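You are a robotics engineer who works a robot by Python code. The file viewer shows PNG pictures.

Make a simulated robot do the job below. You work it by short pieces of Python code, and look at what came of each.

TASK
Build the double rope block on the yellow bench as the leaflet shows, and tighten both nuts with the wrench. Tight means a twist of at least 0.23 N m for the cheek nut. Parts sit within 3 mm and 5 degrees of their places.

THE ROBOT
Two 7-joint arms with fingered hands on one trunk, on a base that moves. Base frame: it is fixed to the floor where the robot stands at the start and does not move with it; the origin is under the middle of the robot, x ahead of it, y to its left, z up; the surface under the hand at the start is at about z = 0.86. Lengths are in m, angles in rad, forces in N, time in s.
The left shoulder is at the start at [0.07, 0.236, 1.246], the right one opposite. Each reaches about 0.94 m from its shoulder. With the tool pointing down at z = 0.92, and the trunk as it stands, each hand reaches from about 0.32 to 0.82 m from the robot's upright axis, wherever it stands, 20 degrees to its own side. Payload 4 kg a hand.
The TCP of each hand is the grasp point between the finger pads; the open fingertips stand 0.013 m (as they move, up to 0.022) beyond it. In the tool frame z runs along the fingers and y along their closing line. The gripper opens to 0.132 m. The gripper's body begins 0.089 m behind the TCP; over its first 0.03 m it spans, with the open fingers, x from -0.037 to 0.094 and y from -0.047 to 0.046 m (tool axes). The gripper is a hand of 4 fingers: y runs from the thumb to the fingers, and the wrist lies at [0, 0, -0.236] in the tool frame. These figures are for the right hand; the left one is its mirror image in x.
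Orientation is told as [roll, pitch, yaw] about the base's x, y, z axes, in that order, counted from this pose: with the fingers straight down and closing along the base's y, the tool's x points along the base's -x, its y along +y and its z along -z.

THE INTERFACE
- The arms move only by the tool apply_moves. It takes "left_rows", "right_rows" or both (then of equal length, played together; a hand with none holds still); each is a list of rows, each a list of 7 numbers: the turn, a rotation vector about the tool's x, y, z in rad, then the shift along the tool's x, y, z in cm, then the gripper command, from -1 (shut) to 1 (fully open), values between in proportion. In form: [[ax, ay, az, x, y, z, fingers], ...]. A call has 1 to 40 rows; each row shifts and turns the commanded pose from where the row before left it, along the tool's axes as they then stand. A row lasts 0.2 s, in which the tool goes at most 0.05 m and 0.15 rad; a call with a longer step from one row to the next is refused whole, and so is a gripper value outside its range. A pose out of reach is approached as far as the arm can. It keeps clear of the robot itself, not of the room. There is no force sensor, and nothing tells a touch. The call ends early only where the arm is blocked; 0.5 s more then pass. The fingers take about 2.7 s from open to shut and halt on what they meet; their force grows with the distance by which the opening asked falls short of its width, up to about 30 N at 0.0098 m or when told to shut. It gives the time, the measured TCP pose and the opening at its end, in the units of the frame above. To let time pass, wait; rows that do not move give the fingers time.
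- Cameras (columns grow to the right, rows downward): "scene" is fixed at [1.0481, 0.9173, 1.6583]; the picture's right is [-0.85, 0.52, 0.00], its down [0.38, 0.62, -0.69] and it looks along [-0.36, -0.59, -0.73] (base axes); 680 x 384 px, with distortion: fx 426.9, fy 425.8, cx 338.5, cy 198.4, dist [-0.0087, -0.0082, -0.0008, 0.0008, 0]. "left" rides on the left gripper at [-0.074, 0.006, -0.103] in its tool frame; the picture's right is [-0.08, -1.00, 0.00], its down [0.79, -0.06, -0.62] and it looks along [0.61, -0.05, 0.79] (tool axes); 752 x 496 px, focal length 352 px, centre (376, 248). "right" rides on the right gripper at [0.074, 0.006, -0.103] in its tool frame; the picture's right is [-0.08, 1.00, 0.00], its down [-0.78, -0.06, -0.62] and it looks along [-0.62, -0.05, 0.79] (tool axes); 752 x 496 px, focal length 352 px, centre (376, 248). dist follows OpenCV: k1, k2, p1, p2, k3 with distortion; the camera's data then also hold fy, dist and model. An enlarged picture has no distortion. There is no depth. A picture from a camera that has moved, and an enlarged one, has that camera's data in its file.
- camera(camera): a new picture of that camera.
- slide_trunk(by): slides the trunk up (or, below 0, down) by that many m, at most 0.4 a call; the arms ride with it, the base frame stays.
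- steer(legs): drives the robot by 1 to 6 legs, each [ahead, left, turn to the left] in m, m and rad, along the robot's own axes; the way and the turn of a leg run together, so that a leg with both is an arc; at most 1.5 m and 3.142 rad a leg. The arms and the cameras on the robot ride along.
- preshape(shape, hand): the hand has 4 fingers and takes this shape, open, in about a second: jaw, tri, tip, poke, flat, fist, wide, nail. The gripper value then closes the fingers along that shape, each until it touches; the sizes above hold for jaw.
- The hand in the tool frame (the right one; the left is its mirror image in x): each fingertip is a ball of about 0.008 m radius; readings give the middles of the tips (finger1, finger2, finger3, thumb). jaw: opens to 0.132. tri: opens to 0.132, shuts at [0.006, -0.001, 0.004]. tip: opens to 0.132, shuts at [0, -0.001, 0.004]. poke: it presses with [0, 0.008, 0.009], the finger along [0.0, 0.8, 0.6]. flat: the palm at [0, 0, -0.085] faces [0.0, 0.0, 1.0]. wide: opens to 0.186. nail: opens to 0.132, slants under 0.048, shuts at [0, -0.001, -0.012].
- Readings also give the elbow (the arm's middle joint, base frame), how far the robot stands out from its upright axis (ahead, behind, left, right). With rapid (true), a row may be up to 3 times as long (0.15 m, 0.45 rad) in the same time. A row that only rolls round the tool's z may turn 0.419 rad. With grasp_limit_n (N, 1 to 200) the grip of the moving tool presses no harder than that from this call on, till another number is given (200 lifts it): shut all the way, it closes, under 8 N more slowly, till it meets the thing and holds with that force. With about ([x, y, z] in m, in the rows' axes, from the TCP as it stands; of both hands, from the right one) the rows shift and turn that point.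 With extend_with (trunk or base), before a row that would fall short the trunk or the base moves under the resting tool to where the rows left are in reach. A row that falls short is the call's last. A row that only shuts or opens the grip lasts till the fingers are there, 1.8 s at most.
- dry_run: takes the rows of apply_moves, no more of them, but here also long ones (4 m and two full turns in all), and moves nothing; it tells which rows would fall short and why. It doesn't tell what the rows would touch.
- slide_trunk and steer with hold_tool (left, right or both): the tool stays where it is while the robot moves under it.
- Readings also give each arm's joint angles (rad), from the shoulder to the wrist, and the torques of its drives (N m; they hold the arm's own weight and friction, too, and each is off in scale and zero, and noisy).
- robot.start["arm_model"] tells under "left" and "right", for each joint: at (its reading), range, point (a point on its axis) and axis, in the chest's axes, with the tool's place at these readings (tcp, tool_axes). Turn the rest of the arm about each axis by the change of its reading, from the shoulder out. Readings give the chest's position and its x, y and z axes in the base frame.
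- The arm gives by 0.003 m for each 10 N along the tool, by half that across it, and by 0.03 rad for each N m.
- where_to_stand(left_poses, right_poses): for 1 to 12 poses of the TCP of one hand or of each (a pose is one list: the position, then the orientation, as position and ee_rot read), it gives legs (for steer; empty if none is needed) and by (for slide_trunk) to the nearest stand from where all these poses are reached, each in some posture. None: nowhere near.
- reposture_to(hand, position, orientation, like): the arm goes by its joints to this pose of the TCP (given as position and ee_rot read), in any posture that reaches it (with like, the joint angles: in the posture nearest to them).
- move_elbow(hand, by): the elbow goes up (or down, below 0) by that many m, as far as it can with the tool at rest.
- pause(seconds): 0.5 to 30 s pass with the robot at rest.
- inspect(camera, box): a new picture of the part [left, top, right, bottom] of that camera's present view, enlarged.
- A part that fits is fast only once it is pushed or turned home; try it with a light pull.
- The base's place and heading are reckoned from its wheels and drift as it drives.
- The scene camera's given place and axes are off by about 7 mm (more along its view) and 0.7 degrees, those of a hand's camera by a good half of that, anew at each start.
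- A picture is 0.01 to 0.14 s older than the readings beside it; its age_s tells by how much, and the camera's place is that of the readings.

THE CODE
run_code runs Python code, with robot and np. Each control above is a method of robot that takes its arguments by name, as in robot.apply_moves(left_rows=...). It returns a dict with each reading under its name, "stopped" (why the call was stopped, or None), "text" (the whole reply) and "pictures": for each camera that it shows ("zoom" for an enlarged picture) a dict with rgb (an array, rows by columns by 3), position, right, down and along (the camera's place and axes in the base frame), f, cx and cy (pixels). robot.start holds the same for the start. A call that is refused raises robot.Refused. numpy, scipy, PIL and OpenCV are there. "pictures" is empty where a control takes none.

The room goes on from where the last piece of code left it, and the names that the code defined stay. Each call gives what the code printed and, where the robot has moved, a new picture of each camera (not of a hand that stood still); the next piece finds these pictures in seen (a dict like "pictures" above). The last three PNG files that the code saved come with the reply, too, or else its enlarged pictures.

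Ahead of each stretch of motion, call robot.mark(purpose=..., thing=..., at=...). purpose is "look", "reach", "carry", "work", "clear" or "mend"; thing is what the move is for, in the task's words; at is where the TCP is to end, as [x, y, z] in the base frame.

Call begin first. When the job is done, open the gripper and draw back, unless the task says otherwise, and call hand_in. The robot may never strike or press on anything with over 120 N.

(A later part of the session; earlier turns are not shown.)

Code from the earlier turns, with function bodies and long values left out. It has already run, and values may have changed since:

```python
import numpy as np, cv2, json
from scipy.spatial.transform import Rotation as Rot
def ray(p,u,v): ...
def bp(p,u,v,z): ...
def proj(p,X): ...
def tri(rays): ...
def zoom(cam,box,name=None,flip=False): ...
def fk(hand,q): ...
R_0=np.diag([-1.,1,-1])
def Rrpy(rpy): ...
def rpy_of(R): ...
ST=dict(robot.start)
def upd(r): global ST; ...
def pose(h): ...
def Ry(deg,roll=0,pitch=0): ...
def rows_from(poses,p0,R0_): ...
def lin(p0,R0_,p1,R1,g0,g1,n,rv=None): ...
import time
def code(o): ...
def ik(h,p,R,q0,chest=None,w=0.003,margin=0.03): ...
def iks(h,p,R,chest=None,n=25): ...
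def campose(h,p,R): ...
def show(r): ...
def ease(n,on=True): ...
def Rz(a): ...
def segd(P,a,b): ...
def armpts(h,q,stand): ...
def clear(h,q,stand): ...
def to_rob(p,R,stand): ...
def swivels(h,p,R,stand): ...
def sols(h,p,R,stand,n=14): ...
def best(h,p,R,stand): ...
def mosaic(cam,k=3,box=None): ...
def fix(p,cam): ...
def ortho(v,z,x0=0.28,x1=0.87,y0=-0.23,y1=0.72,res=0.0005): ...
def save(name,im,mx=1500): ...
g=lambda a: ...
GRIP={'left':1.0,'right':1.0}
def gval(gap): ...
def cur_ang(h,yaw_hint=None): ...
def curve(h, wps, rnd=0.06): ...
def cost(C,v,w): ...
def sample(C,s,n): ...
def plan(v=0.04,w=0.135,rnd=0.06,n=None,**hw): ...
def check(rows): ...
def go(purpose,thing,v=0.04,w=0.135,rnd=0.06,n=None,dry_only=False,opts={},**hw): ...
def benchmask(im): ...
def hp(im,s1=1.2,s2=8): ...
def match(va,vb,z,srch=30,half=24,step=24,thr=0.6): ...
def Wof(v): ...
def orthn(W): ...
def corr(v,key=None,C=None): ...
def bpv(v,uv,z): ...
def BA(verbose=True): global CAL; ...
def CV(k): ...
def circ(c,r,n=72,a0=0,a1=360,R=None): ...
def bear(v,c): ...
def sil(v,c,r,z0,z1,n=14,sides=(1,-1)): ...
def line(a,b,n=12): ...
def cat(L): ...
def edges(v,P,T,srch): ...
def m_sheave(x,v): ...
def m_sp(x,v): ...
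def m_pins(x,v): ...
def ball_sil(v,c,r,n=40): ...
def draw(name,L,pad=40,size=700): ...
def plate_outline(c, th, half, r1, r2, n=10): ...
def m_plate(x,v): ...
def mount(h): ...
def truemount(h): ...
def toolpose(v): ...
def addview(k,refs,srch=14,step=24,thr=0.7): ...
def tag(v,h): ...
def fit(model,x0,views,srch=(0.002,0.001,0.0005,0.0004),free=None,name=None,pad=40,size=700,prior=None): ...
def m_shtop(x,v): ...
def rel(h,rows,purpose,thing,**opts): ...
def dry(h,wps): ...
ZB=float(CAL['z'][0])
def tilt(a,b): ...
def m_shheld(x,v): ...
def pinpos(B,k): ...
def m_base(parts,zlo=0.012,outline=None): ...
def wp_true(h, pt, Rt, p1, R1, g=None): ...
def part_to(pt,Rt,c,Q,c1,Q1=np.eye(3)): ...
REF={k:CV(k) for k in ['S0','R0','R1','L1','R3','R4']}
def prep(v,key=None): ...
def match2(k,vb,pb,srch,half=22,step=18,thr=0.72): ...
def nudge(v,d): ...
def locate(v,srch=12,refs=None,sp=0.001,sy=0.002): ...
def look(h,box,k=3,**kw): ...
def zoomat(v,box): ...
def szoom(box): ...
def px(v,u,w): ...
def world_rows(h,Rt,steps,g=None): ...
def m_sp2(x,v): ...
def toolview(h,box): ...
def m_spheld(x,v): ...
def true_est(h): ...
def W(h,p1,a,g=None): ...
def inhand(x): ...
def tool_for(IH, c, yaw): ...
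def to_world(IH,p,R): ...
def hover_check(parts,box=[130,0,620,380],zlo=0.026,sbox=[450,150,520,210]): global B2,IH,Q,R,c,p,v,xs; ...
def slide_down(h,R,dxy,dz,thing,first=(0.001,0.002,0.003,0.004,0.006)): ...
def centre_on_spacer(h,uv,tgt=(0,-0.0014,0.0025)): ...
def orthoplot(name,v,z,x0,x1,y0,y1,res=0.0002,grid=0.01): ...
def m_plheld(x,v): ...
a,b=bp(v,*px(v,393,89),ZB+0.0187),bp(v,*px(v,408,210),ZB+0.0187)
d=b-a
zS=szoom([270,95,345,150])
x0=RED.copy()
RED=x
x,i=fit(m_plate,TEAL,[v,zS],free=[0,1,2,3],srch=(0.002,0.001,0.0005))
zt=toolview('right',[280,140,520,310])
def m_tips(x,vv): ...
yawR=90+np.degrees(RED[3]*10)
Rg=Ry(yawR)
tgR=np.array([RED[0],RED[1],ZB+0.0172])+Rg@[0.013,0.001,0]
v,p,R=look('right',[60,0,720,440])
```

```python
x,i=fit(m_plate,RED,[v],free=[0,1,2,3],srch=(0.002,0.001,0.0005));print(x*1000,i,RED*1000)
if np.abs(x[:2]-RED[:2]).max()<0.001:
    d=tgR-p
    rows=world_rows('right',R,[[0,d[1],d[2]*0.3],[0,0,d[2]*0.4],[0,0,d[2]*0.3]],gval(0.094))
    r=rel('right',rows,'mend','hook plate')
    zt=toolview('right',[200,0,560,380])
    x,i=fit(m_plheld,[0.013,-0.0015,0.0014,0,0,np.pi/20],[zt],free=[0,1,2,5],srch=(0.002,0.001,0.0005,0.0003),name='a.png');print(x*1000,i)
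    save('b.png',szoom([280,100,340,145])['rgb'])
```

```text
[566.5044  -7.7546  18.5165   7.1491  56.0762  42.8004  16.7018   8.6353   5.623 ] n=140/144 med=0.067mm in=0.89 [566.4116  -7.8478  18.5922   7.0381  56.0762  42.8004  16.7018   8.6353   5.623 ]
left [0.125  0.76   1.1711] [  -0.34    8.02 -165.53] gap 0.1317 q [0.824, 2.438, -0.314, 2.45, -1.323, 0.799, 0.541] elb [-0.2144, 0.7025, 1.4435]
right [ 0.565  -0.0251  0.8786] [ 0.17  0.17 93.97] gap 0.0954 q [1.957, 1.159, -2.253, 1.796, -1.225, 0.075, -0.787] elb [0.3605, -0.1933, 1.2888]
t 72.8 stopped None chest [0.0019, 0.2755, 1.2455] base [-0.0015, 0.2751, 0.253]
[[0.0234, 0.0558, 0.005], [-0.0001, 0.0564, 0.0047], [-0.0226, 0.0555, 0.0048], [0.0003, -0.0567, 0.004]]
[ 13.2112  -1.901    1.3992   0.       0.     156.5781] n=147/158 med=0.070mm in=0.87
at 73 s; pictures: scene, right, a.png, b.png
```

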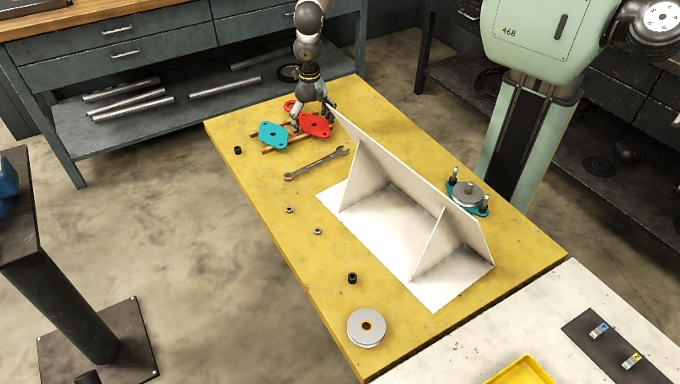

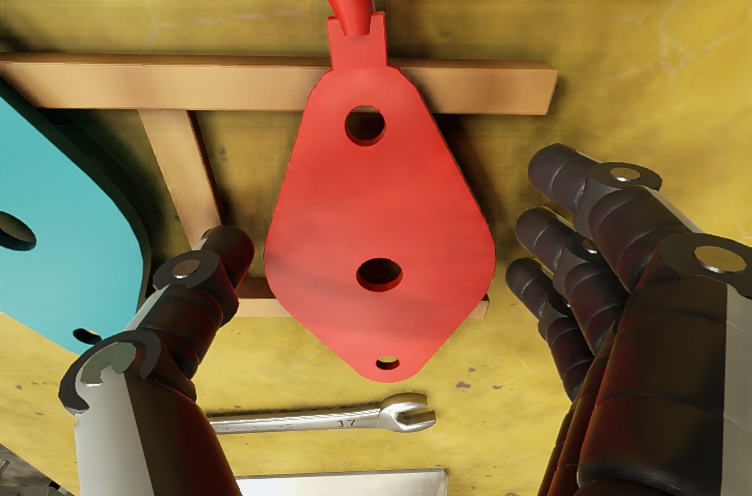

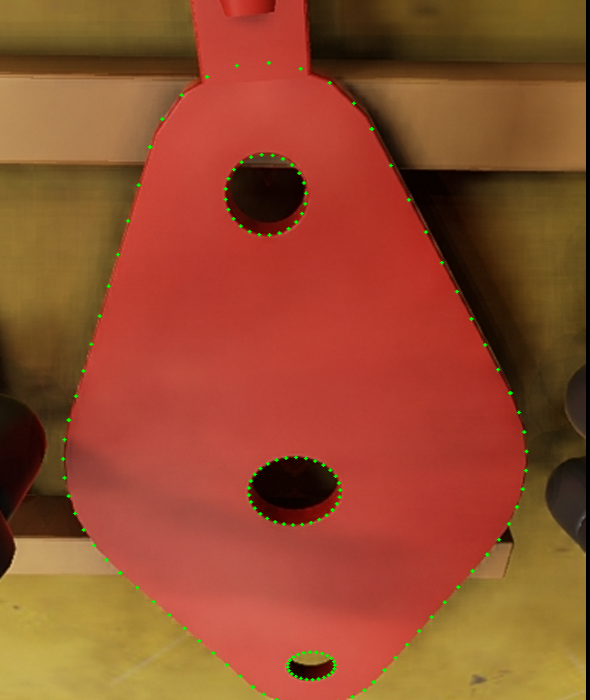

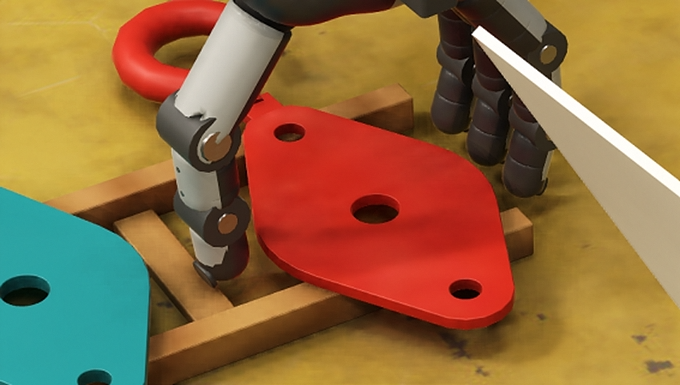

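```python
r=rel('right',[[0,0,0,0,0,0,-1]],'mend','hook plate',grasp_limit_n=20)
zt=toolview('right',[200,0,560,380])
x,i=fit(m_plheld,x,[zt],srch=(0.003,0.0015,0.0007,0.0003));print(x*1000,i)
r=rel('right',[[0,0,0,0,0,-d,-1] for d in (0.15,0.25,0.4,0.5,0.5,0.3)],'carry','hook plate')
zt=toolview('right',[200,0,560,380])
x,i=fit(m_plheld,x,[zt],srch=(0.003,0.0015,0.0007,0.0003),name='a.png');print(x*1000,i)
save('b.png',szoom([275,85,350,145])['rgb'])
```

```text
left [0.1248 0.76   1.1711] [  -0.34    8.02 -165.53] gap 0.1317 q [0.824, 2.438, -0.314, 2.45, -1.323, 0.799, 0.541] elb [-0.2144, 0.7025, 1.4435]
right [ 0.5647 -0.025   0.8788] [ 0.06  0.17 93.97] gap 0.0757 q [1.957, 1.159, -2.253, 1.796, -1.225, 0.073, -0.787] elb [0.3562, -0.1924, 1.2872]
t 74.1 stopped None chest [0.0017, 0.2755, 1.2455] base [-0.0015, 0.2751, 0.253]
[[0.0228, 0.0376, 0.0044], [-0.0003, 0.0458, 0.0048], [-0.0228, 0.0453, 0.0051], [0.0, -0.0533, 0.0032]]
[ 13.2897  -2.7058   1.1613   0.0345  -0.2371 156.2925] n=146/158 med=0.065mm in=0.90
left [0.125  0.7598 1.1712] [  -0.34    8.02 -165.53] gap 0.1317 q [0.824, 2.438, -0.314, 2.45, -1.323, 0.799, 0.541] elb [-0.2134, 0.6994, 1.4471]
right [ 0.565  -0.0252  0.9007] [ 0.06  0.29 93.85] gap 0.0691 q [1.997, 1.168, -2.231, 1.808, -1.281, 0.094, -0.784] elb [0.3527, -0.1966, 1.2933]
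t 75.6 stopped None chest [0.0021, 0.2753, 1.2455] base [-0.0015, 0.2751, 0.253]
[[0.0232, 0.0274, 0.0036], [-0.0002, 0.0439, 0.0061], [-0.0228, 0.0453, 0.0051], [0.0004, -0.0478, 0.0025]]
[ 16.3912  -1.4195   0.9872  -3.1451 -20.2688 161.2312] n=110/158 med=0.083mm in=0.76
at 76 s; pictures: scene, right, a.png, b.png
```

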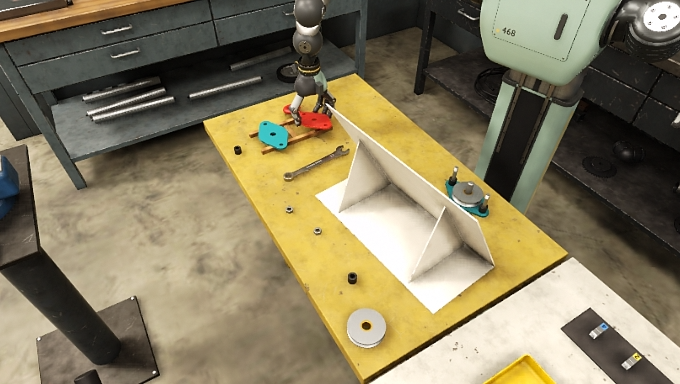

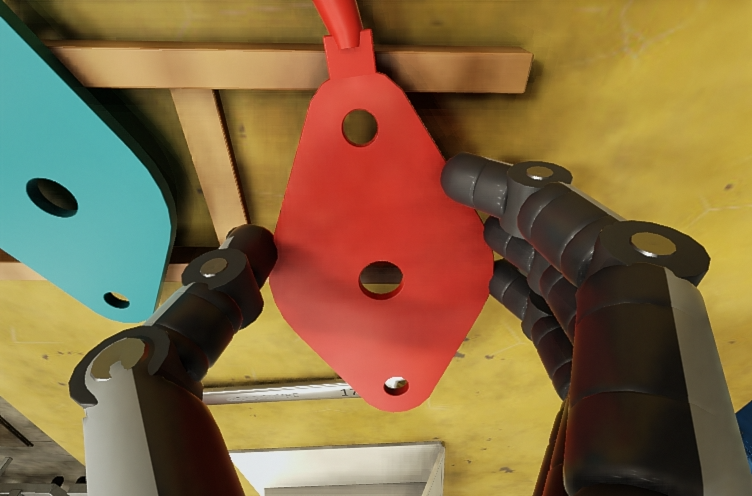

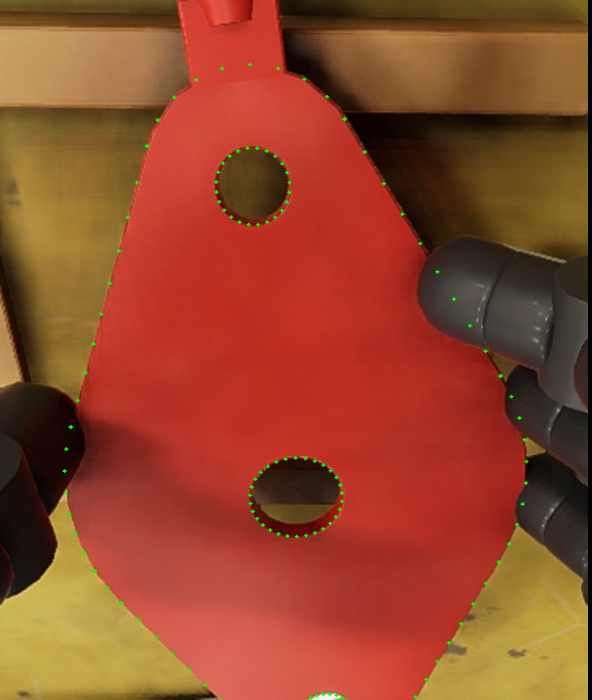

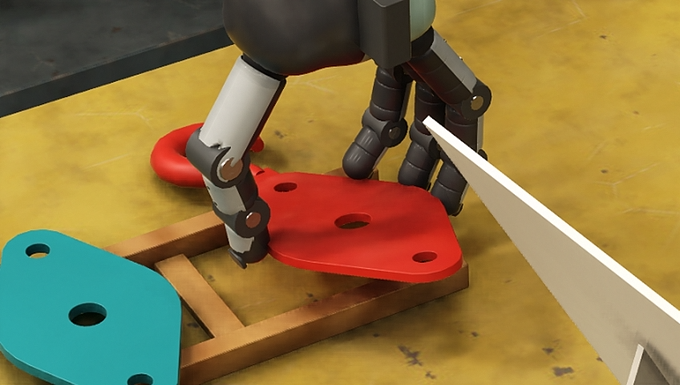

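```python
print(ST['right_joint torques'])
v,p,R=look('right',[60,0,720,440])
c,Q=to_world((R_0@x[:3],R_0@tilt(x[3],x[4])@Rz(x[5]*10)),p,R)
def plate_params(c,Q):
    n=Q[:,2];ax=np.cross([0,0,1.],n);s=np.linalg.norm(ax);rv=ax/max(s,1e-12)*np.arcsin(s)
    Z=Rot.from_rotvec(-rv).as_matrix()@Q;return np.r_[c,rv[:2]/10,np.arctan2(Z[1,0],Z[0,0])/10]
xw=plate_params(c,Q);zS=szoom([275,85,350,145])
xw,i=fit(m_plheld,xw,[v,zS],srch=(0.002,0.001,0.0005,0.0003),name='a.png');print(xw*1000,i,np.degrees(xw[3:]*10))
orthoplot('b.png',REF['R0'],ZB+0.0161,0.53,0.63,-0.19,0.0,0.0002)
```

```text
[14.83, -9.01, 10.28, 3.66, 0.15, 0.07, -0.16]
located n=270 med=0.11mm d= [-0.34  0.71  0.24  1.26 -0.67 -0.58] sd [0.31 0.15 0.22 0.7  0.5  0.87]
tcp [ 0.5663 -0.0207  0.9001] [ 0.19  0.33 94.33]
[ 566.4343   -4.075   900.7509   20.6588   -1.291  -302.2231] n=296/316 med=0.110mm in=0.77 [  11.8366   -0.7397 -173.1611]
at 76 s; pictures: a.png, b.png
```

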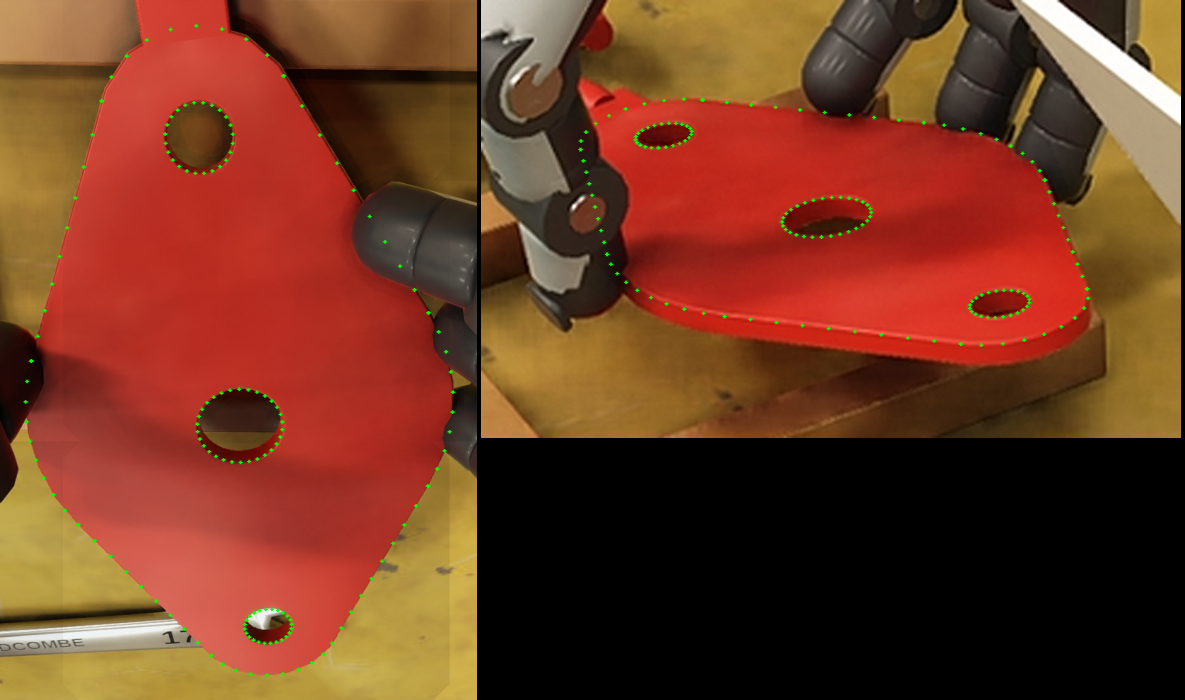

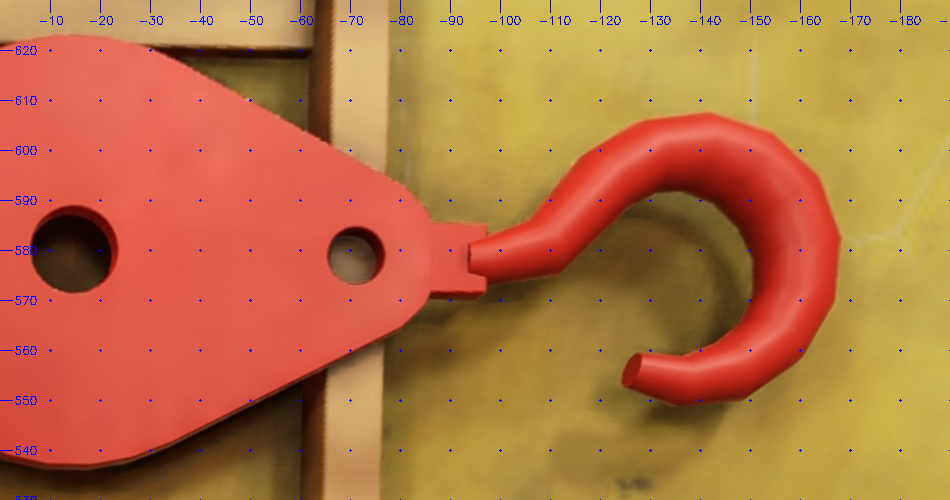

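```python
def plate_pose(xw): return np.array(xw[:3]),tilt(xw[3],xw[4])@Rz(xw[5]*10)
c0,Q0=plate_pose(xw)                      # +y of Q0 points to the hook
thF=np.radians(-5);QF=Rz(thF+np.pi);cF=np.array([0.535,-0.018,ZB+0.0187+0.0003])
axp=QF[:,0]                               # cross axis
def about(c,Q,piv,ang): D=Rot.from_rotvec(axp*ang).as_matrix();return piv+D@(c-piv),D@Q
sgn=-1 if (Rot.from_rotvec(axp*0.1).as_matrix()@QF[:,1])[2]>0 else 1
cB,QB=about(cF,QF,cF+QF@[0,0.059,-0.005],sgn*np.radians(5.3))
hook=cB+QB@[0,0.143,-0.011];cA,QA=about(cB,QB,hook,sgn*np.radians(6.5))
print(hook,cA,c0)
wps=[]
for cc,QQ in [(cA,QA),(cB,QB),(cF,QF)]:
    p1,R1=part_to(p,R,c0,Q0,cc,QQ);wps.append(wp_true('right',p,R,p1,R1));print(p1,np.degrees(rpy_of(R1)))
for t in ST['right_fingertips']: print(p1+R1@t-[0,0,ZB])
r=go('mend','hook plate',v=0.008,w=0.05,rnd=0.004,right=wps)
print(ST['right_fingertips'])
save('b.png',szoom([285,85,360,145])['rgb'])
```

```text
[ 0.5226 -0.1595  0.8617] [ 0.5346 -0.0223  0.9018] [ 0.5664 -0.0041  0.9008]
[ 0.5311 -0.0386  0.9011] [ 2.3217  0.2799 82.7191]
[ 0.5314 -0.035   0.8872] [ 2.0618  6.7747 82.7031]
[ 0.5315 -0.0341  0.8833] [ 1.8449 12.0704 82.6676]
[ 0.5013 -0.0536  0.024 ]
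[ 0.4877 -0.0292  0.0172]
[ 0.4892 -0.0069  0.0135]
[ 0.5787 -0.0414  0.0179]
11 rows: every row is in reach
left [0.1249 0.7599 1.1711] [  -0.34    8.02 -165.53] gap 0.1317 q [0.824, 2.438, -0.312, 2.45, -1.323, 0.801, 0.539] elb [-0.2155, 0.7028, 1.4438]
right [ 0.5298 -0.0388  0.8843] [ 1.78 11.57 82.33] gap 0.0688 q [1.967, 1.079, -2.278, 1.88, -1.377, 0.012, -0.438] elb [0.3733, -0.1742, 1.2966]
t 78.3 stopped None chest [0.0019, 0.2761, 1.2453] base [-0.0015, 0.2751, 0.253]
[[0.0233, 0.0268, 0.0029], [-0.0004, 0.0439, 0.0054], [-0.0228, 0.0462, 0.005], [0.0003, -0.047, 0.0026]]
at 78 s; pictures: scene, right, b.png
```

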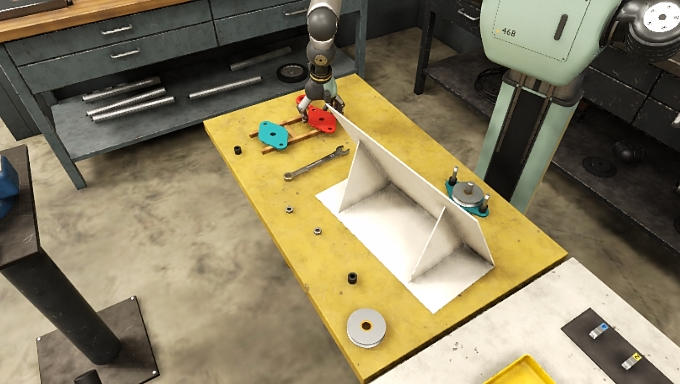

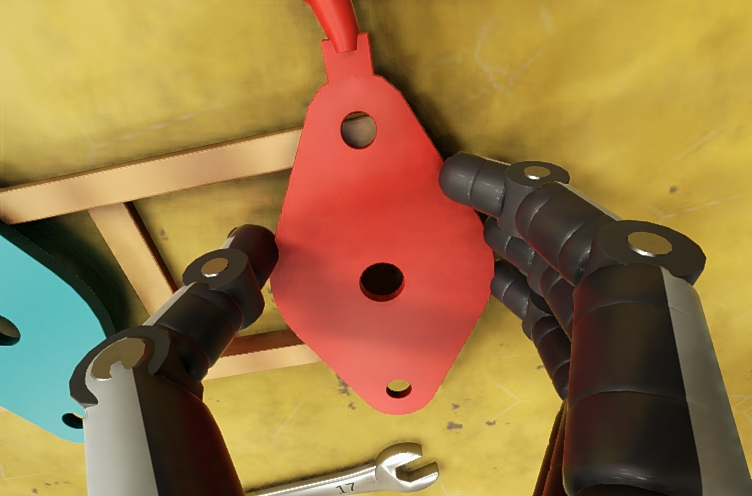

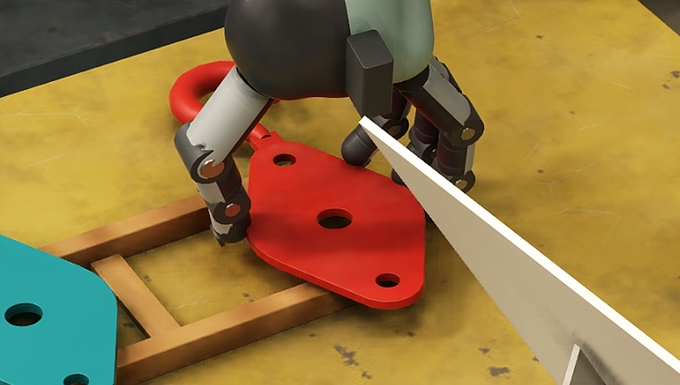

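```python
v,p,R=look('right',[60,0,720,440])
zS=szoom([285,85,360,145])
x0=plate_params(*to_world((R_0@x[:3],R_0@tilt(x[3],x[4])@Rz(x[5]*10)),p,R))
xw,i=fit(m_plheld,x0,[v,zS],srch=(0.002,0.001,0.0005,0.0003),name='a.png');print(xw*1000,i,np.degrees(xw[3:]*10),'top over bench',xw[2]-ZB)
print(bp(v,*px(v,359,116),ZB+0.0136),bp(v,*px(v,300,128),ZB+0.0136))
```

```text
located n=12 med=0.11mm d= [ 0.    0.37 -0.25  0.06  0.16 -0.19] sd [0.4  0.45 0.4  1.41 1.26 1.6 ]
tcp [ 0.5313 -0.0348  0.8843] [ 1.89 11.55 82.74]
[534.6094 -17.7615 881.5932   2.3191  -0.7407 306.7297] n=295/316 med=0.115mm in=0.77 [  1.3287  -0.4244 175.7431] top over bench 0.020116176882477355
[ 0.5295 -0.0775  0.8751] [ 0.5493 -0.078   0.8751]
at 78 s; pictures: a.png
```

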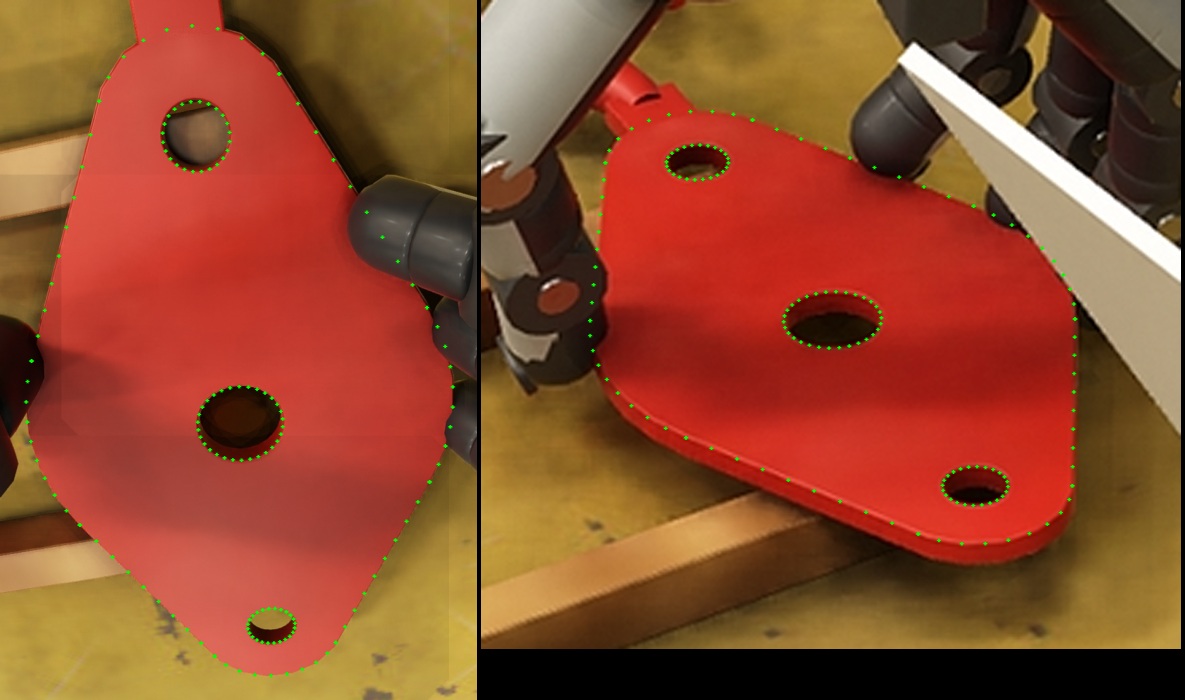

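```python
rows=world_rows('right',R,[[0,0,-0.0014]])+[[0,0,0,0,0,0,gval(0.106)]]
r=rel('right',rows,'mend','hook plate')
v,p,R=look('right',[60,0,720,440])
zS=szoom([285,85,360,145])
xw,i=fit(m_plheld,xw-[0,0,0.0014,0.002,0,0],[v,zS],srch=(0.002,0.001,0.0005,0.0003),name='a.png');print(xw*1000,i,np.degrees(xw[3:]*10),'top over bench',xw[2]-ZB)
cP,QP=plate_pose(xw);thP=np.degrees(xw[5]*10)-180
OUT=plate_outline(cP,np.radians(thP),0.05608,0.0428,0.0167,60)[0][:,:2]
RAILS=[(0.519,0.75,0.0095,0.023),(0.5185,0.75,-0.078,-0.0645)]
def clr(pt):
    d=[np.linalg.norm(OUT-pt[:2],axis=1).min()]
    for x0,x1,y0,y1 in RAILS: d.append(np.hypot(max(x0-pt[0],0,pt[0]-x1),max(y0-pt[1],0,pt[1]-y1)))
    return np.array(d)
yawG=90+thP+30;RG=Ry(yawG)
tgG=np.array([cP[0],cP[1],ZB+0.015])+RG@[0.0235,0.0035,0]
rows,ends=plan(0.012,0.1,0.02,None,right=[wp_true('right',p,R,tgG,RG)])
pr,Rr=pose('right')
for q in ends['right']:
    Rq=R@Rr.T@Rrpy(np.radians(q[3:6]));pq=p+R@Rr.T@(q[:3]-pr)
    print(np.round(q[5]),[ (np.round((clr(pq+Rq@t).min()-0.0085)*1000,1),np.round(((pq+Rq@t)[2]-ZB)*1000,1)) for t in ST['right_fingertips']])
```

```text
left [0.1249 0.7601 1.1711] [  -0.34    8.02 -165.53] gap 0.1317 q [0.822, 2.438, -0.312, 2.449, -1.323, 0.801, 0.539] elb [-0.2155, 0.7028, 1.4438]
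right [ 0.5298 -0.039   0.8829] [ 1.89 11.57 82.33] gap 0.106 q [1.962, 1.079, -2.278, 1.88, -1.372, 0.01, -0.438] elb [0.3735, -0.1743, 1.2964]
t 80.2 stopped None chest [0.0019, 0.2762, 1.2453] base [-0.0015, 0.2751, 0.253]
[[0.0226, 0.0607, 0.0053], [-0.0004, 0.0619, 0.0046], [-0.0232, 0.0614, 0.0057], [0.0002, -0.0623, 0.0022]]
few matches 5
tcp [ 0.5312 -0.0339  0.8817] [ 1.91 11.66 82.8 ]
[534.9048 -17.4667 881.3191  -0.6397  -0.8159 306.7674] n=153/316 med=0.155mm in=0.56 [ -0.3665  -0.4675 175.7648] top over bench 0.01984198874903753
84.0 [(np.float64(22.5), np.float64(20.9)), (np.float64(14.5), np.float64(17.2)), (np.float64(12.0), np.float64(11.8)), (np.float64(12.0), np.float64(15.9))]
88.0 [(np.float64(22.2), np.float64(19.7)), (np.float64(14.5), np.float64(16.5)), (np.float64(11.8), np.float64(11.5)), (np.float64(12.3), np.float64(15.5))]
92.0 [(np.float64(21.4), np.float64(18.1)), (np.float64(14.6), np.float64(15.5)), (np.float64(11.7), np.float64(11.1)), (np.float64(12.5), np.float64(15.1))]
97.0 [(np.float64(20.3), np.float64(16.4)), (np.float64(14.9), np.float64(14.5)), (np.float64(11.7), np.float64(10.8)), (np.float64(12.7), np.float64(14.6))]
101.0 [(np.float64(18.7), np.float64(14.8)), (np.float64(15.1), np.float64(13.5)), (np.float64(11.9), np.float64(10.4)), (np.float64(12.7), np.float64(14.2))]
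106.0 [(np.float64(16.7), np.float64(13.2)), (np.float64(14.8), np.float64(12.5)), (np.float64(12.2), np.float64(10.1)), (np.float64(12.7), np.float64(13.7))]
110.0 [(np.float64(14.3), np.float64(11.6)), (np.float64(14.3), np.float64(11.6)), (np.float64(12.7), np.float64(9.7)), (np.float64(12.5), np.float64(13.3))]
113.0 [(np.float64(12.2), np.float64(10.4)), (np.float64(13.6), np.float64(10.8)), (np.float64(13.3), np.float64(9.4)), (np.float64(12.3), np.float64(13.0))]
115.0 [(np.float64(11.0), np.float64(9.7)), (np.float64(13.1), np.float64(10.4)), (np.float64(13.5), np.float64(9.3)), (np.float64(12.1), np.float64(12.8))]
at 80 s; pictures: scene, right, a.png
```

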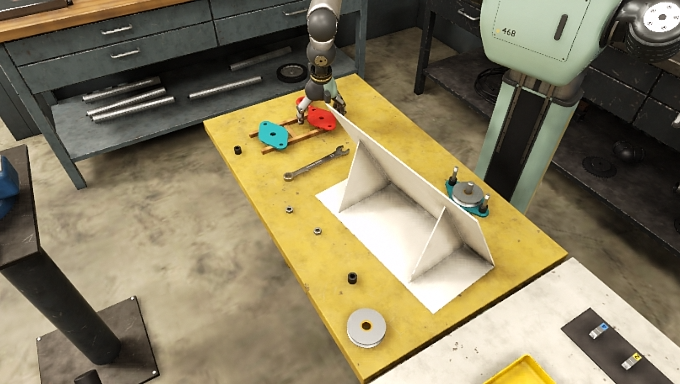

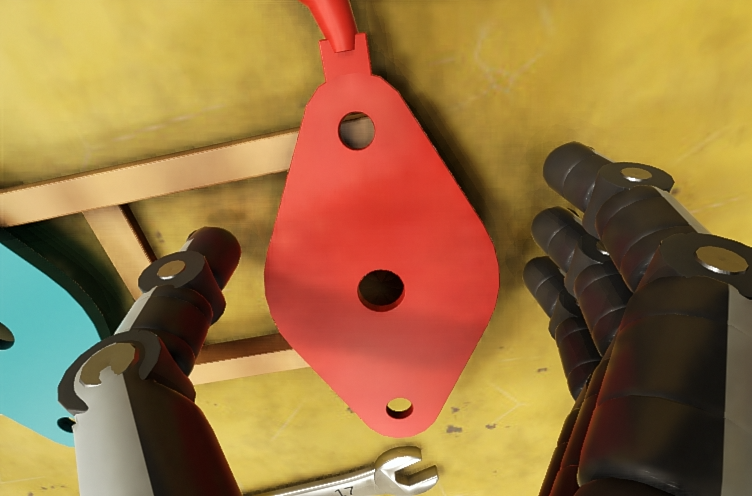

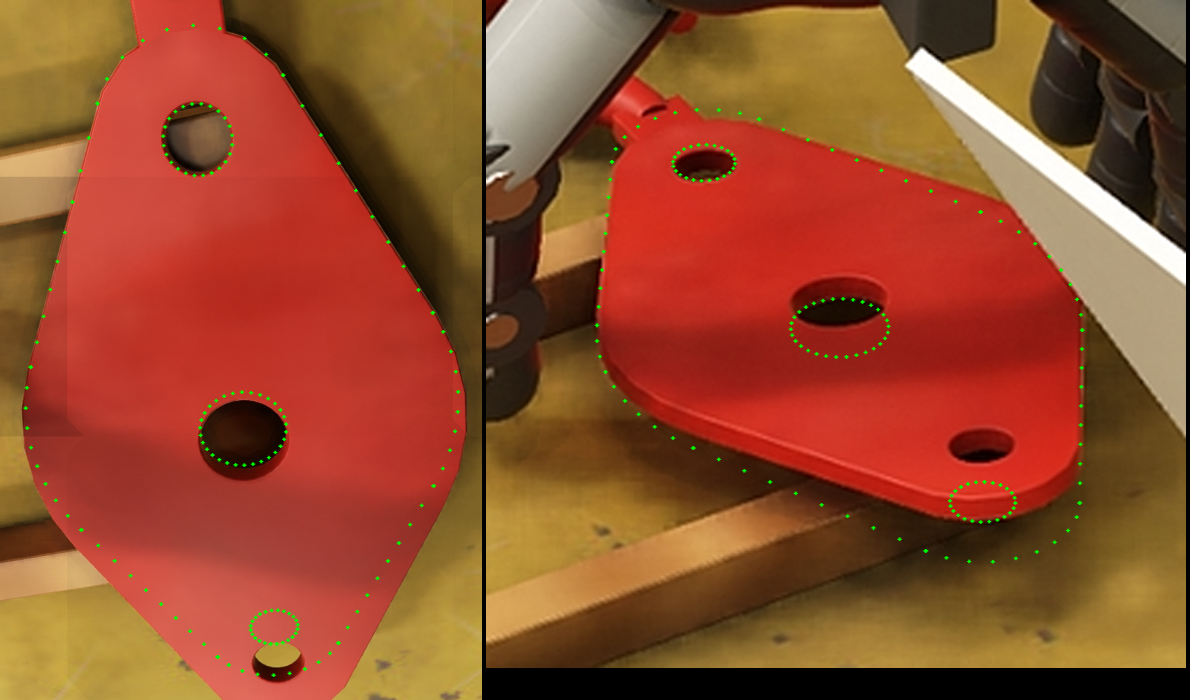

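```python
x0=np.array([0.5345,-0.0182,ZB+0.0242,0.009,-0.0007,xw[5]])
xw,i=fit(m_plheld,x0,[v,zS],srch=(0.003,0.002,0.001,0.0005,0.0003),name='a.png');print(xw*1000,i,np.degrees(xw[3:]*10),'top over bench',xw[2]-ZB)
print(ST['right_joint torques'])
save('b.png',cv2.resize(szoom([280,80,360,140])['rgb'],None,fx=2,fy=2,interpolation=cv2.INTER_CUBIC))
save('c.png',zoomat(v,[200,0,500,200])['rgb'])
```

```text
[534.6839 -18.1091 886.3245   9.93     0.1331 307.1043] n=282/316 med=0.121mm in=0.67 [  5.6895   0.0763 175.9578] top over bench 0.02484743568140968
[14.78, -6.34, 8.53, 4.53, -0.32, -0.15, -0.2]
at 80 s; pictures: a.png, b.png, c.png
```

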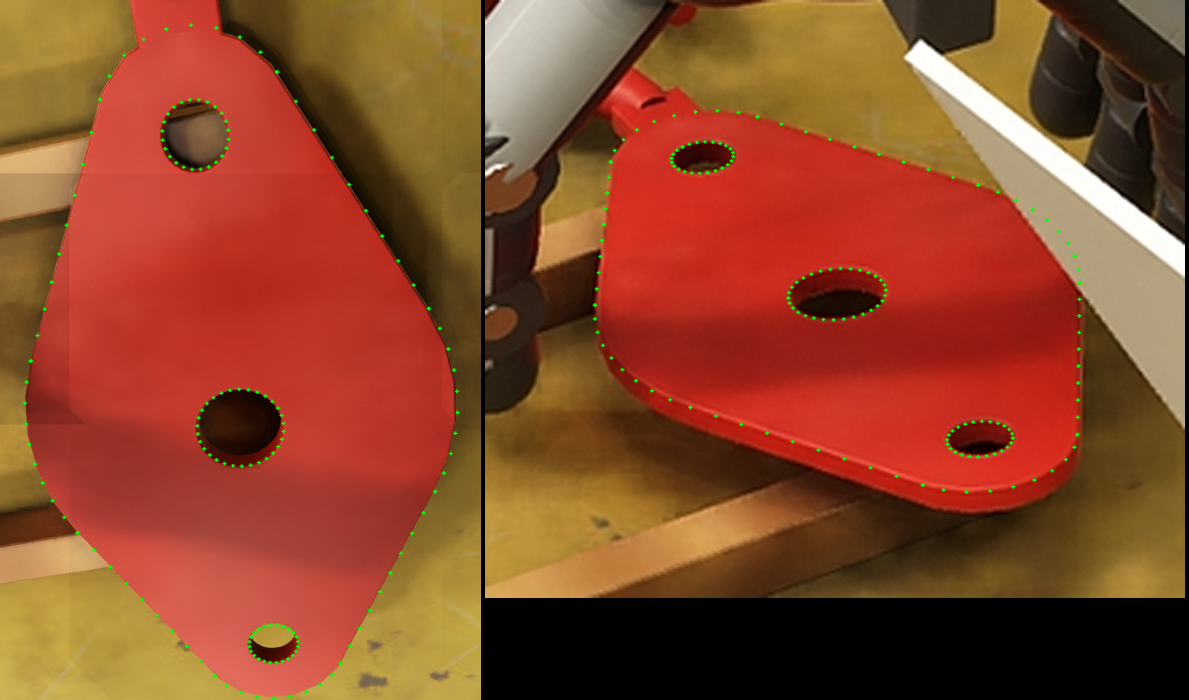

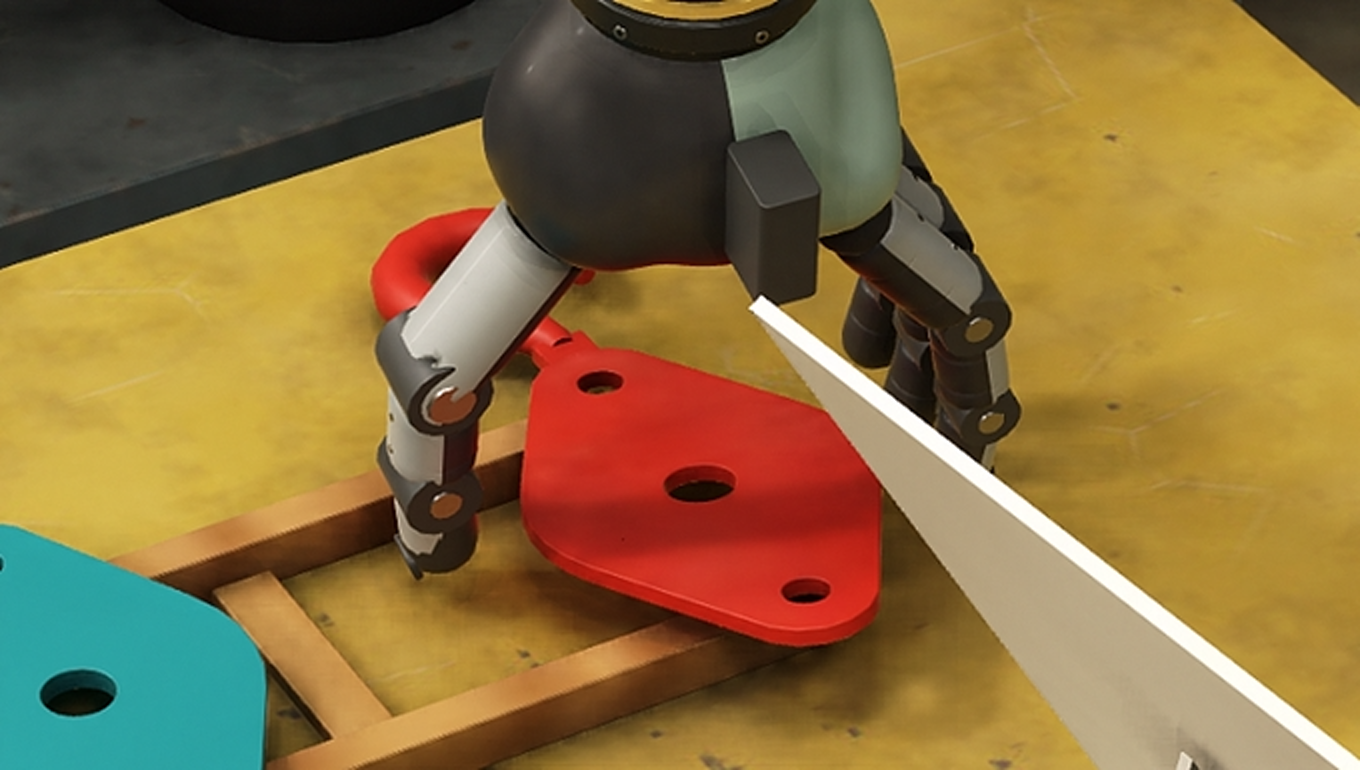

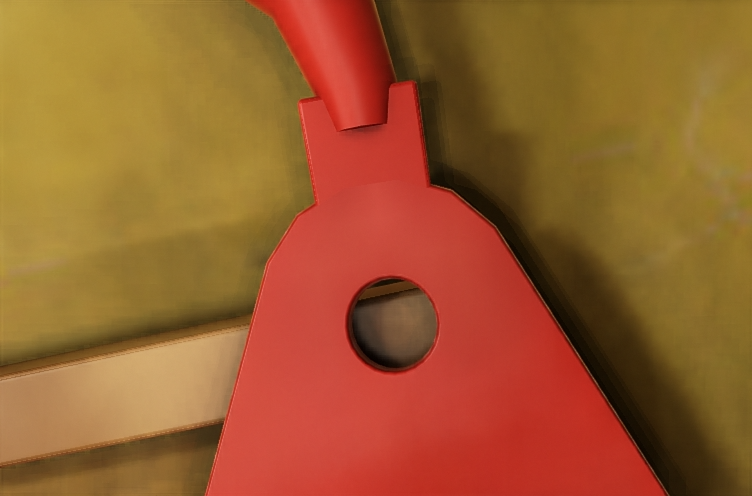

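```python
from scipy.optimize import linprog
# plate frame: X lateral (+ thumb side), Y along (hook at -Y), Z up, top at 0, mm
Pn,_=plate_outline(np.zeros(3),0,56.08,42.8,16.7,120);Pn=Pn[:,:2];Pn=Pn[~((np.abs(Pn[:,0])<7)&(Pn[:,1]<0))]
Pn=np.vstack([Pn]+[np.stack([np.full(40,s*7.),np.linspace(-71.2,-83,40)],1) for s in(1,-1)])
HK=np.array([[0,-80,3.6],[1.5,-96,5],[14,-108,6.2],[20,-121,7.5],[16,-137,8],[2,-145,8.5],[-15,-139,7.5],[-23,-126,6],[-22,-113,4]])
HKp=np.vstack([np.linspace(a,b,15) for a,b in zip(HK[:-1],HK[1:])])
def nearest(b,r):
    z=np.clip(b[2],-5,0);d=np.sqrt(((Pn-b[:2])**2).sum(1)+(b[2]-z)**2);i=d.argmin();best=(d[i]-r,np.r_[Pn[i],z])
    C=np.c_[HKp[:,:2],np.full(len(HKp),-2.5)];dd=np.linalg.norm(C-b,axis=1);j=(dd-HKp[:,2]).argmin()
    if dd[j]-HKp[j,2]-r<best[0]: best=(dd[j]-HKp[j,2]-r,C[j]+(b-C[j])/dd[j]*HKp[j,2])
    return best
def contacts(psi,t0,depth,pitch,roll=0,yc=0):
    R=Ry(90+psi,roll,pitch);o=R@[t0,yc,0]+[0,0,0];o[2]=depth;out=[]
    for tx,s,tz,r in[(23,1,5,8),(0,1,5,8),(-23,1,5,8),(0,-1,3.5,9)]:
        y=85.
        while y>5:
            b=o+R@[tx,s*y,tz];d,c=nearest(b,r)
            if d<0.05: break
            y-=max(d,0.05)
        out.append((c,(c-b)/np.linalg.norm(c-b),-s*R[:,1],b,y) if y>5 else None)
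    return out,R,o
def need_mu(cs,W=6,F=25,com=(2,-61.5,-2.5),tol=0.3):
    act=[k for k in range(4) if cs[k] is not None]
    if 3 not in act or len(act)<2: return 9,None
    def feas(mu):
        cols=[];own=[]
        for k in act:
            c,n,u=cs[k][:3];e1=np.cross(n,[0,0,1.]);e1/=np.linalg.norm(e1);e2=np.cross(n,e1)
            for a in np.arange(16)*np.pi/8:
                f=n+mu*(np.cos(a)*e1+np.sin(a)*e2);cols.append(np.r_[f,np.cross(c-com,f)/50,f@u]);own.append(k)
        M=np.array(cols).T;own=np.array(own);A=[];b=[];nf=len(act)-1
        for k in act:
            row=M[6]*(own==k);hi,lo=(F,0) if k==3 else (F/nf*(1+tol),F/nf*(1-tol));A+=[row,-row];b+=[hi,-lo]
        s=linprog(np.zeros(len(own)),A_ub=A,b_ub=b,A_eq=M[:6],b_eq=[0,0,W,0,0,0],method='highs');return s.status==0
    lo,hi=0,2
    if not feas(hi): return 9,None
    for _ in range(7):
        m=(lo+hi)/2
        if feas(m): hi=m
        else: lo=m
    return hi,None
t=time.time()
print('earlier',need_mu([None]+contacts(0,13,-1.2,0)[0][1:],F=20)[0])
for psi,t0s in [(0,[45,55,62,69,77]),(10,[40,50,58,66]),(20,[30,35,40,45]),(30,[20,25,30,35]),(38,[20,25,28]),(45,[15,20,24])]:
    for t0 in t0s:
        o=[]
        for depth,pitch in[(1.5,0),(-1.5,0),(0.5,-6)]:
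            cs,_,_=contacts(psi,t0,depth,pitch);o.append(round(need_mu(cs)[0],2))
        print(psi,t0,o,[None if c is None else round(c[4],1) for c in cs],np.round(cs[3][3][:2]) if cs[3] else None)
print(time.time()-t)
```

```text
earlier 1.59375
0 45 [0.58, 0.56, 0.53] [np.float64(21.9), np.float64(34.1), np.float64(46.1), np.float64(35.2)] [ 35. -44.]
0 55 [0.47, 0.44, 0.44] [np.float64(14.8), np.float64(28.9), np.float64(40.9), np.float64(30.0)] [ 30. -54.]
0 62 [0.5, 0.48, 0.45] [np.float64(14.7), np.float64(25.3), np.float64(37.3), np.float64(26.3)] [ 26. -61.]
0 69 [0.5, 0.52, 0.47] [np.float64(10.7), np.float64(21.6), np.float64(33.6), np.float64(22.6)] [ 23. -68.]
0 77 [0.31, 0.5, 0.45] [np.float64(10.4), np.float64(15.0), np.float64(29.4), np.float64(16.0)] [ 16. -76.]
10 40 [0.75, 0.73, 0.75] [np.float64(33.2), np.float64(40.8), np.float64(48.1), np.float64(35.0)] [ 41. -33.]
10 50 [0.7, 0.69, 0.69] [np.float64(27.7), np.float64(37.6), np.float64(44.9), np.float64(27.3)] [ 35. -44.]
10 58 [0.67, 0.66, 0.64] [np.float64(29.1), np.float64(35.1), np.float64(42.4), np.float64(21.2)] [ 31. -53.]
10 66 [0.64, 0.64, 0.62] [np.float64(26.4), np.float64(32.4), np.float64(39.8), np.float64(15.0)] [ 26. -62.]
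20 30 [0.73, 0.72, 0.67] [np.float64(44.0), np.float64(47.3), np.float64(50.4), np.float64(42.6)] [ 50. -13.]
20 35 [0.89, 0.89, 0.88] [np.float64(43.3), np.float64(46.6), np.float64(49.7), np.float64(38.7)] [ 48. -19.]
20 40 [1.08, 1.08, 1.06] [np.float64(41.8), np.float64(45.9), np.float64(49.0), np.float64(33.7)] [ 45. -26.]
20 45 [1.0, 1.0, 1.06] [np.float64(40.2), np.float64(45.3), np.float64(48.4), np.float64(28.2)] [ 42. -32.]
30 20 [0.53, 0.47, 0.42] [np.float64(52.3), np.float64(51.6), np.float64(50.7), np.float64(48.0)] [51.  7.]
30 25 [0.59, 0.56, 0.53] [np.float64(52.5), np.float64(51.8), np.float64(50.9), np.float64(45.7)] [52.  2.]
30 30 [0.72, 0.72, 0.67] [np.float64(52.3), np.float64(52.0), np.float64(51.1), np.float64(42.6)] [52. -4.]
30 35 [0.97, 0.97, 0.88] [np.float64(51.0), np.float64(52.2), np.float64(51.3), np.float64(38.7)] [ 51. -10.]
38 20 [0.52, 0.45, 0.45] [np.float64(58.9), np.float64(55.1), np.float64(51.0), np.float64(48.0)] [50. 14.]
38 25 [0.58, 0.55, 0.56] [np.float64(58.8), np.float64(56.0), np.float64(51.9), np.float64(45.7)] [51.  9.]
38 28 [0.72, 0.7, 0.59] [np.float64(58.3), np.float64(56.6), np.float64(52.4), np.float64(43.9)] [52.  5.]
45 15 [0.55, 0.45, 0.39] [np.float64(64.0), np.float64(57.7), np.float64(50.6), np.float64(49.7)] [45. 25.]
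45 20 [0.66, 0.59, 0.44] [np.float64(64.0), np.float64(59.2), np.float64(52.1), np.float64(48.0)] [48. 20.]
45 24 [0.64, 0.61, 0.56] [np.float64(67.2), np.float64(60.5), np.float64(53.3), np.float64(46.2)] [49. 16.]
9.520147800445557
at 80 s; pictures: none, as the robot has not moved
```

```python
for psi in(29,33):
    for t0 in(10,14,17,20):
        o=[]
        for depth,pitch in[(-1.5,-2),(-1.5,-5),(0.5,-5),(-2.5,-5),(-1.5,-8)]:
            cs,_,_=contacts(psi,t0,depth,pitch);o.append((round(need_mu(cs,F=25)[0],2),round(need_mu(cs,F=16)[0],2)))
        print(psi,t0,o)
```

```text
29 10 [(0.47, 0.72), (0.36, 0.56), (0.52, 0.81), (0.39, 0.55), (0.33, 0.48)]
29 14 [(0.42, 0.66), (0.31, 0.5), (0.47, 0.73), (0.34, 0.48), (0.3, 0.42)]
29 17 [(0.41, 0.61), (0.36, 0.45), (0.44, 0.67), (0.33, 0.44), (0.31, 0.39)]
29 20 [(0.42, 0.55), (0.41, 0.45), (0.45, 0.62), (0.41, 0.42), (0.41, 0.44)]
33 10 [(0.47, 0.69), (0.36, 0.53), (0.5, 0.77), (0.38, 0.52), (0.31, 0.47)]
33 14 [(0.41, 0.62), (0.31, 0.47), (0.45, 0.69), (0.33, 0.45), (0.28, 0.41)]
33 17 [(0.41, 0.56), (0.34, 0.42), (0.42, 0.64), (0.33, 0.41), (0.33, 0.38)]
33 20 [(0.44, 0.53), (0.42, 0.47), (0.47, 0.59), (0.42, 0.44), (0.38, 0.41)]
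at 80 s; pictures: none, as the robot has not moved
```

```python
cP,QP=plate_pose(xw);QP=QP@Rz(np.pi)        # hook at -Y
cs,Rl,ol=contacts(31,17,-1.5,-6)
yc=(np.mean([c[4] for c in cs[:3]])-8-(cs[3][4]-9))/2+1.0;print([round(c[4],1) for c in cs],yc)
RG=QP@Rl;tgG=cP+QP@((ol+Rl@[0,yc,0])/1000);print(tgG,np.degrees(rpy_of(RG)))
for c_ in cs: b=cP+QP@c_[3]/1000;print('ball',b-[0,0,ZB],np.round(clr(b)[1:]*1000-8.5,1))
wp=wp_true('right',p,R,tgG+[0,0,0.0007],RG)
rows,ends=plan(0.012,0.1,0.02,None,right=[wp]);pr,Rr=pose('right');ok=True
for q in ends['right']:
    Rq=R@Rr.T@Rrpy(np.radians(q[3:6]));pq=p+R@Rr.T@(q[:3]-pr)
    o=[(round(float(min(nearest(QP.T@(pq+Rq@t-cP)*1000,8.5)[0],clr(pq+Rq@t)[1:].min()*1000-8.5)),1),round(float((pq+Rq@t)[2]-ZB)*1000,1)) for t in ST['right_fingertips']]
    print(round(q[5]),o);ok&=min(a for a,b in o)>4 and min(b for a,b in o)>9.5
if ok:
    r=go('mend','hook plate',v=0.012,w=0.1,right=[wp])
    zt=toolview('right',[170,0,590,400]);p,R=tgG,RG
    x0=plate_params(R_0@R.T@(cP-p),R_0@R.T@QP)
    x,i=fit(m_plheld,x0,[zt],srch=(0.003,0.0015,0.0007,0.0003),name='a.png');print(x*1000,i,x0*1000)
```

```text
[np.float64(52.1), np.float64(51.7), np.float64(50.4), np.float64(49.1)] 2.653837811376075
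[ 0.54   -0.0342  0.8832] [ -2.5558 -11.0983 117.3382]
ball [ 0.506  -0.0756  0.0102] [77.6  4. ]
ball [ 0.496  -0.0553  0.0147] [60.3 15.8]
ball [ 0.4868 -0.0347  0.0192] [46.2 35. ]
ball [ 0.5859 -0.0101  0.0206] [11.1 45.9]
84 [(22.2, 21.0), (14.4, 17.5), (13.6, 12.2), (12.0, 16.4)]
87 [(21.9, 19.9), (14.4, 17.3), (13.4, 12.8), (11.8, 17.0)]
91 [(21.3, 18.6), (14.5, 17.0), (13.2, 13.6), (11.6, 17.8)]
95 [(20.2, 17.2), (14.5, 16.7), (13.0, 14.4), (11.4, 18.6)]
100 [(18.8, 15.8), (14.6, 16.4), (12.9, 15.2), (11.3, 19.5)]
104 [(17.1, 14.4), (14.5, 16.1), (12.8, 16.0), (11.1, 20.3)]
108 [(15.1, 13.1), (14.1, 15.8), (12.8, 16.8), (11.0, 21.2)]
112 [(12.9, 11.8), (13.4, 15.6), (12.9, 17.6), (10.9, 22.0)]
115 [(11.0, 10.8), (12.7, 15.4), (13.0, 18.3), (8.4, 22.6)]
117 [(10.0, 10.2), (12.2, 15.3), (13.1, 18.6), (6.8, 23.0)]
10 rows: every row is in reach
left [0.1252 0.7597 1.1712] [  -0.34    8.02 -165.53] gap 0.1317 q [0.822, 2.438, -0.312, 2.449, -1.323, 0.801, 0.541] elb [-0.2155, 0.7028, 1.4438]
right [ 0.5383 -0.0396  0.8845] [ -2.69 -10.83 117.  ] gap 0.1059 q [1.997, 1.339, -2.244, 1.801, -1.208, 0.206, -1.339] elb [0.3113, -0.2306, 1.2712]
t 82.5 stopped None chest [0.0018, 0.2758, 1.2453] base [-0.0015, 0.2751, 0.253]
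[  15.8805   -2.442    -1.1506   -0.1847    9.8748 -210.8641] n=154/158 med=0.067mm in=0.92 [  16.971    -2.6538   -0.2755    0.       10.472  -211.1848]
at 82 s; pictures: scene, right, a.png
```

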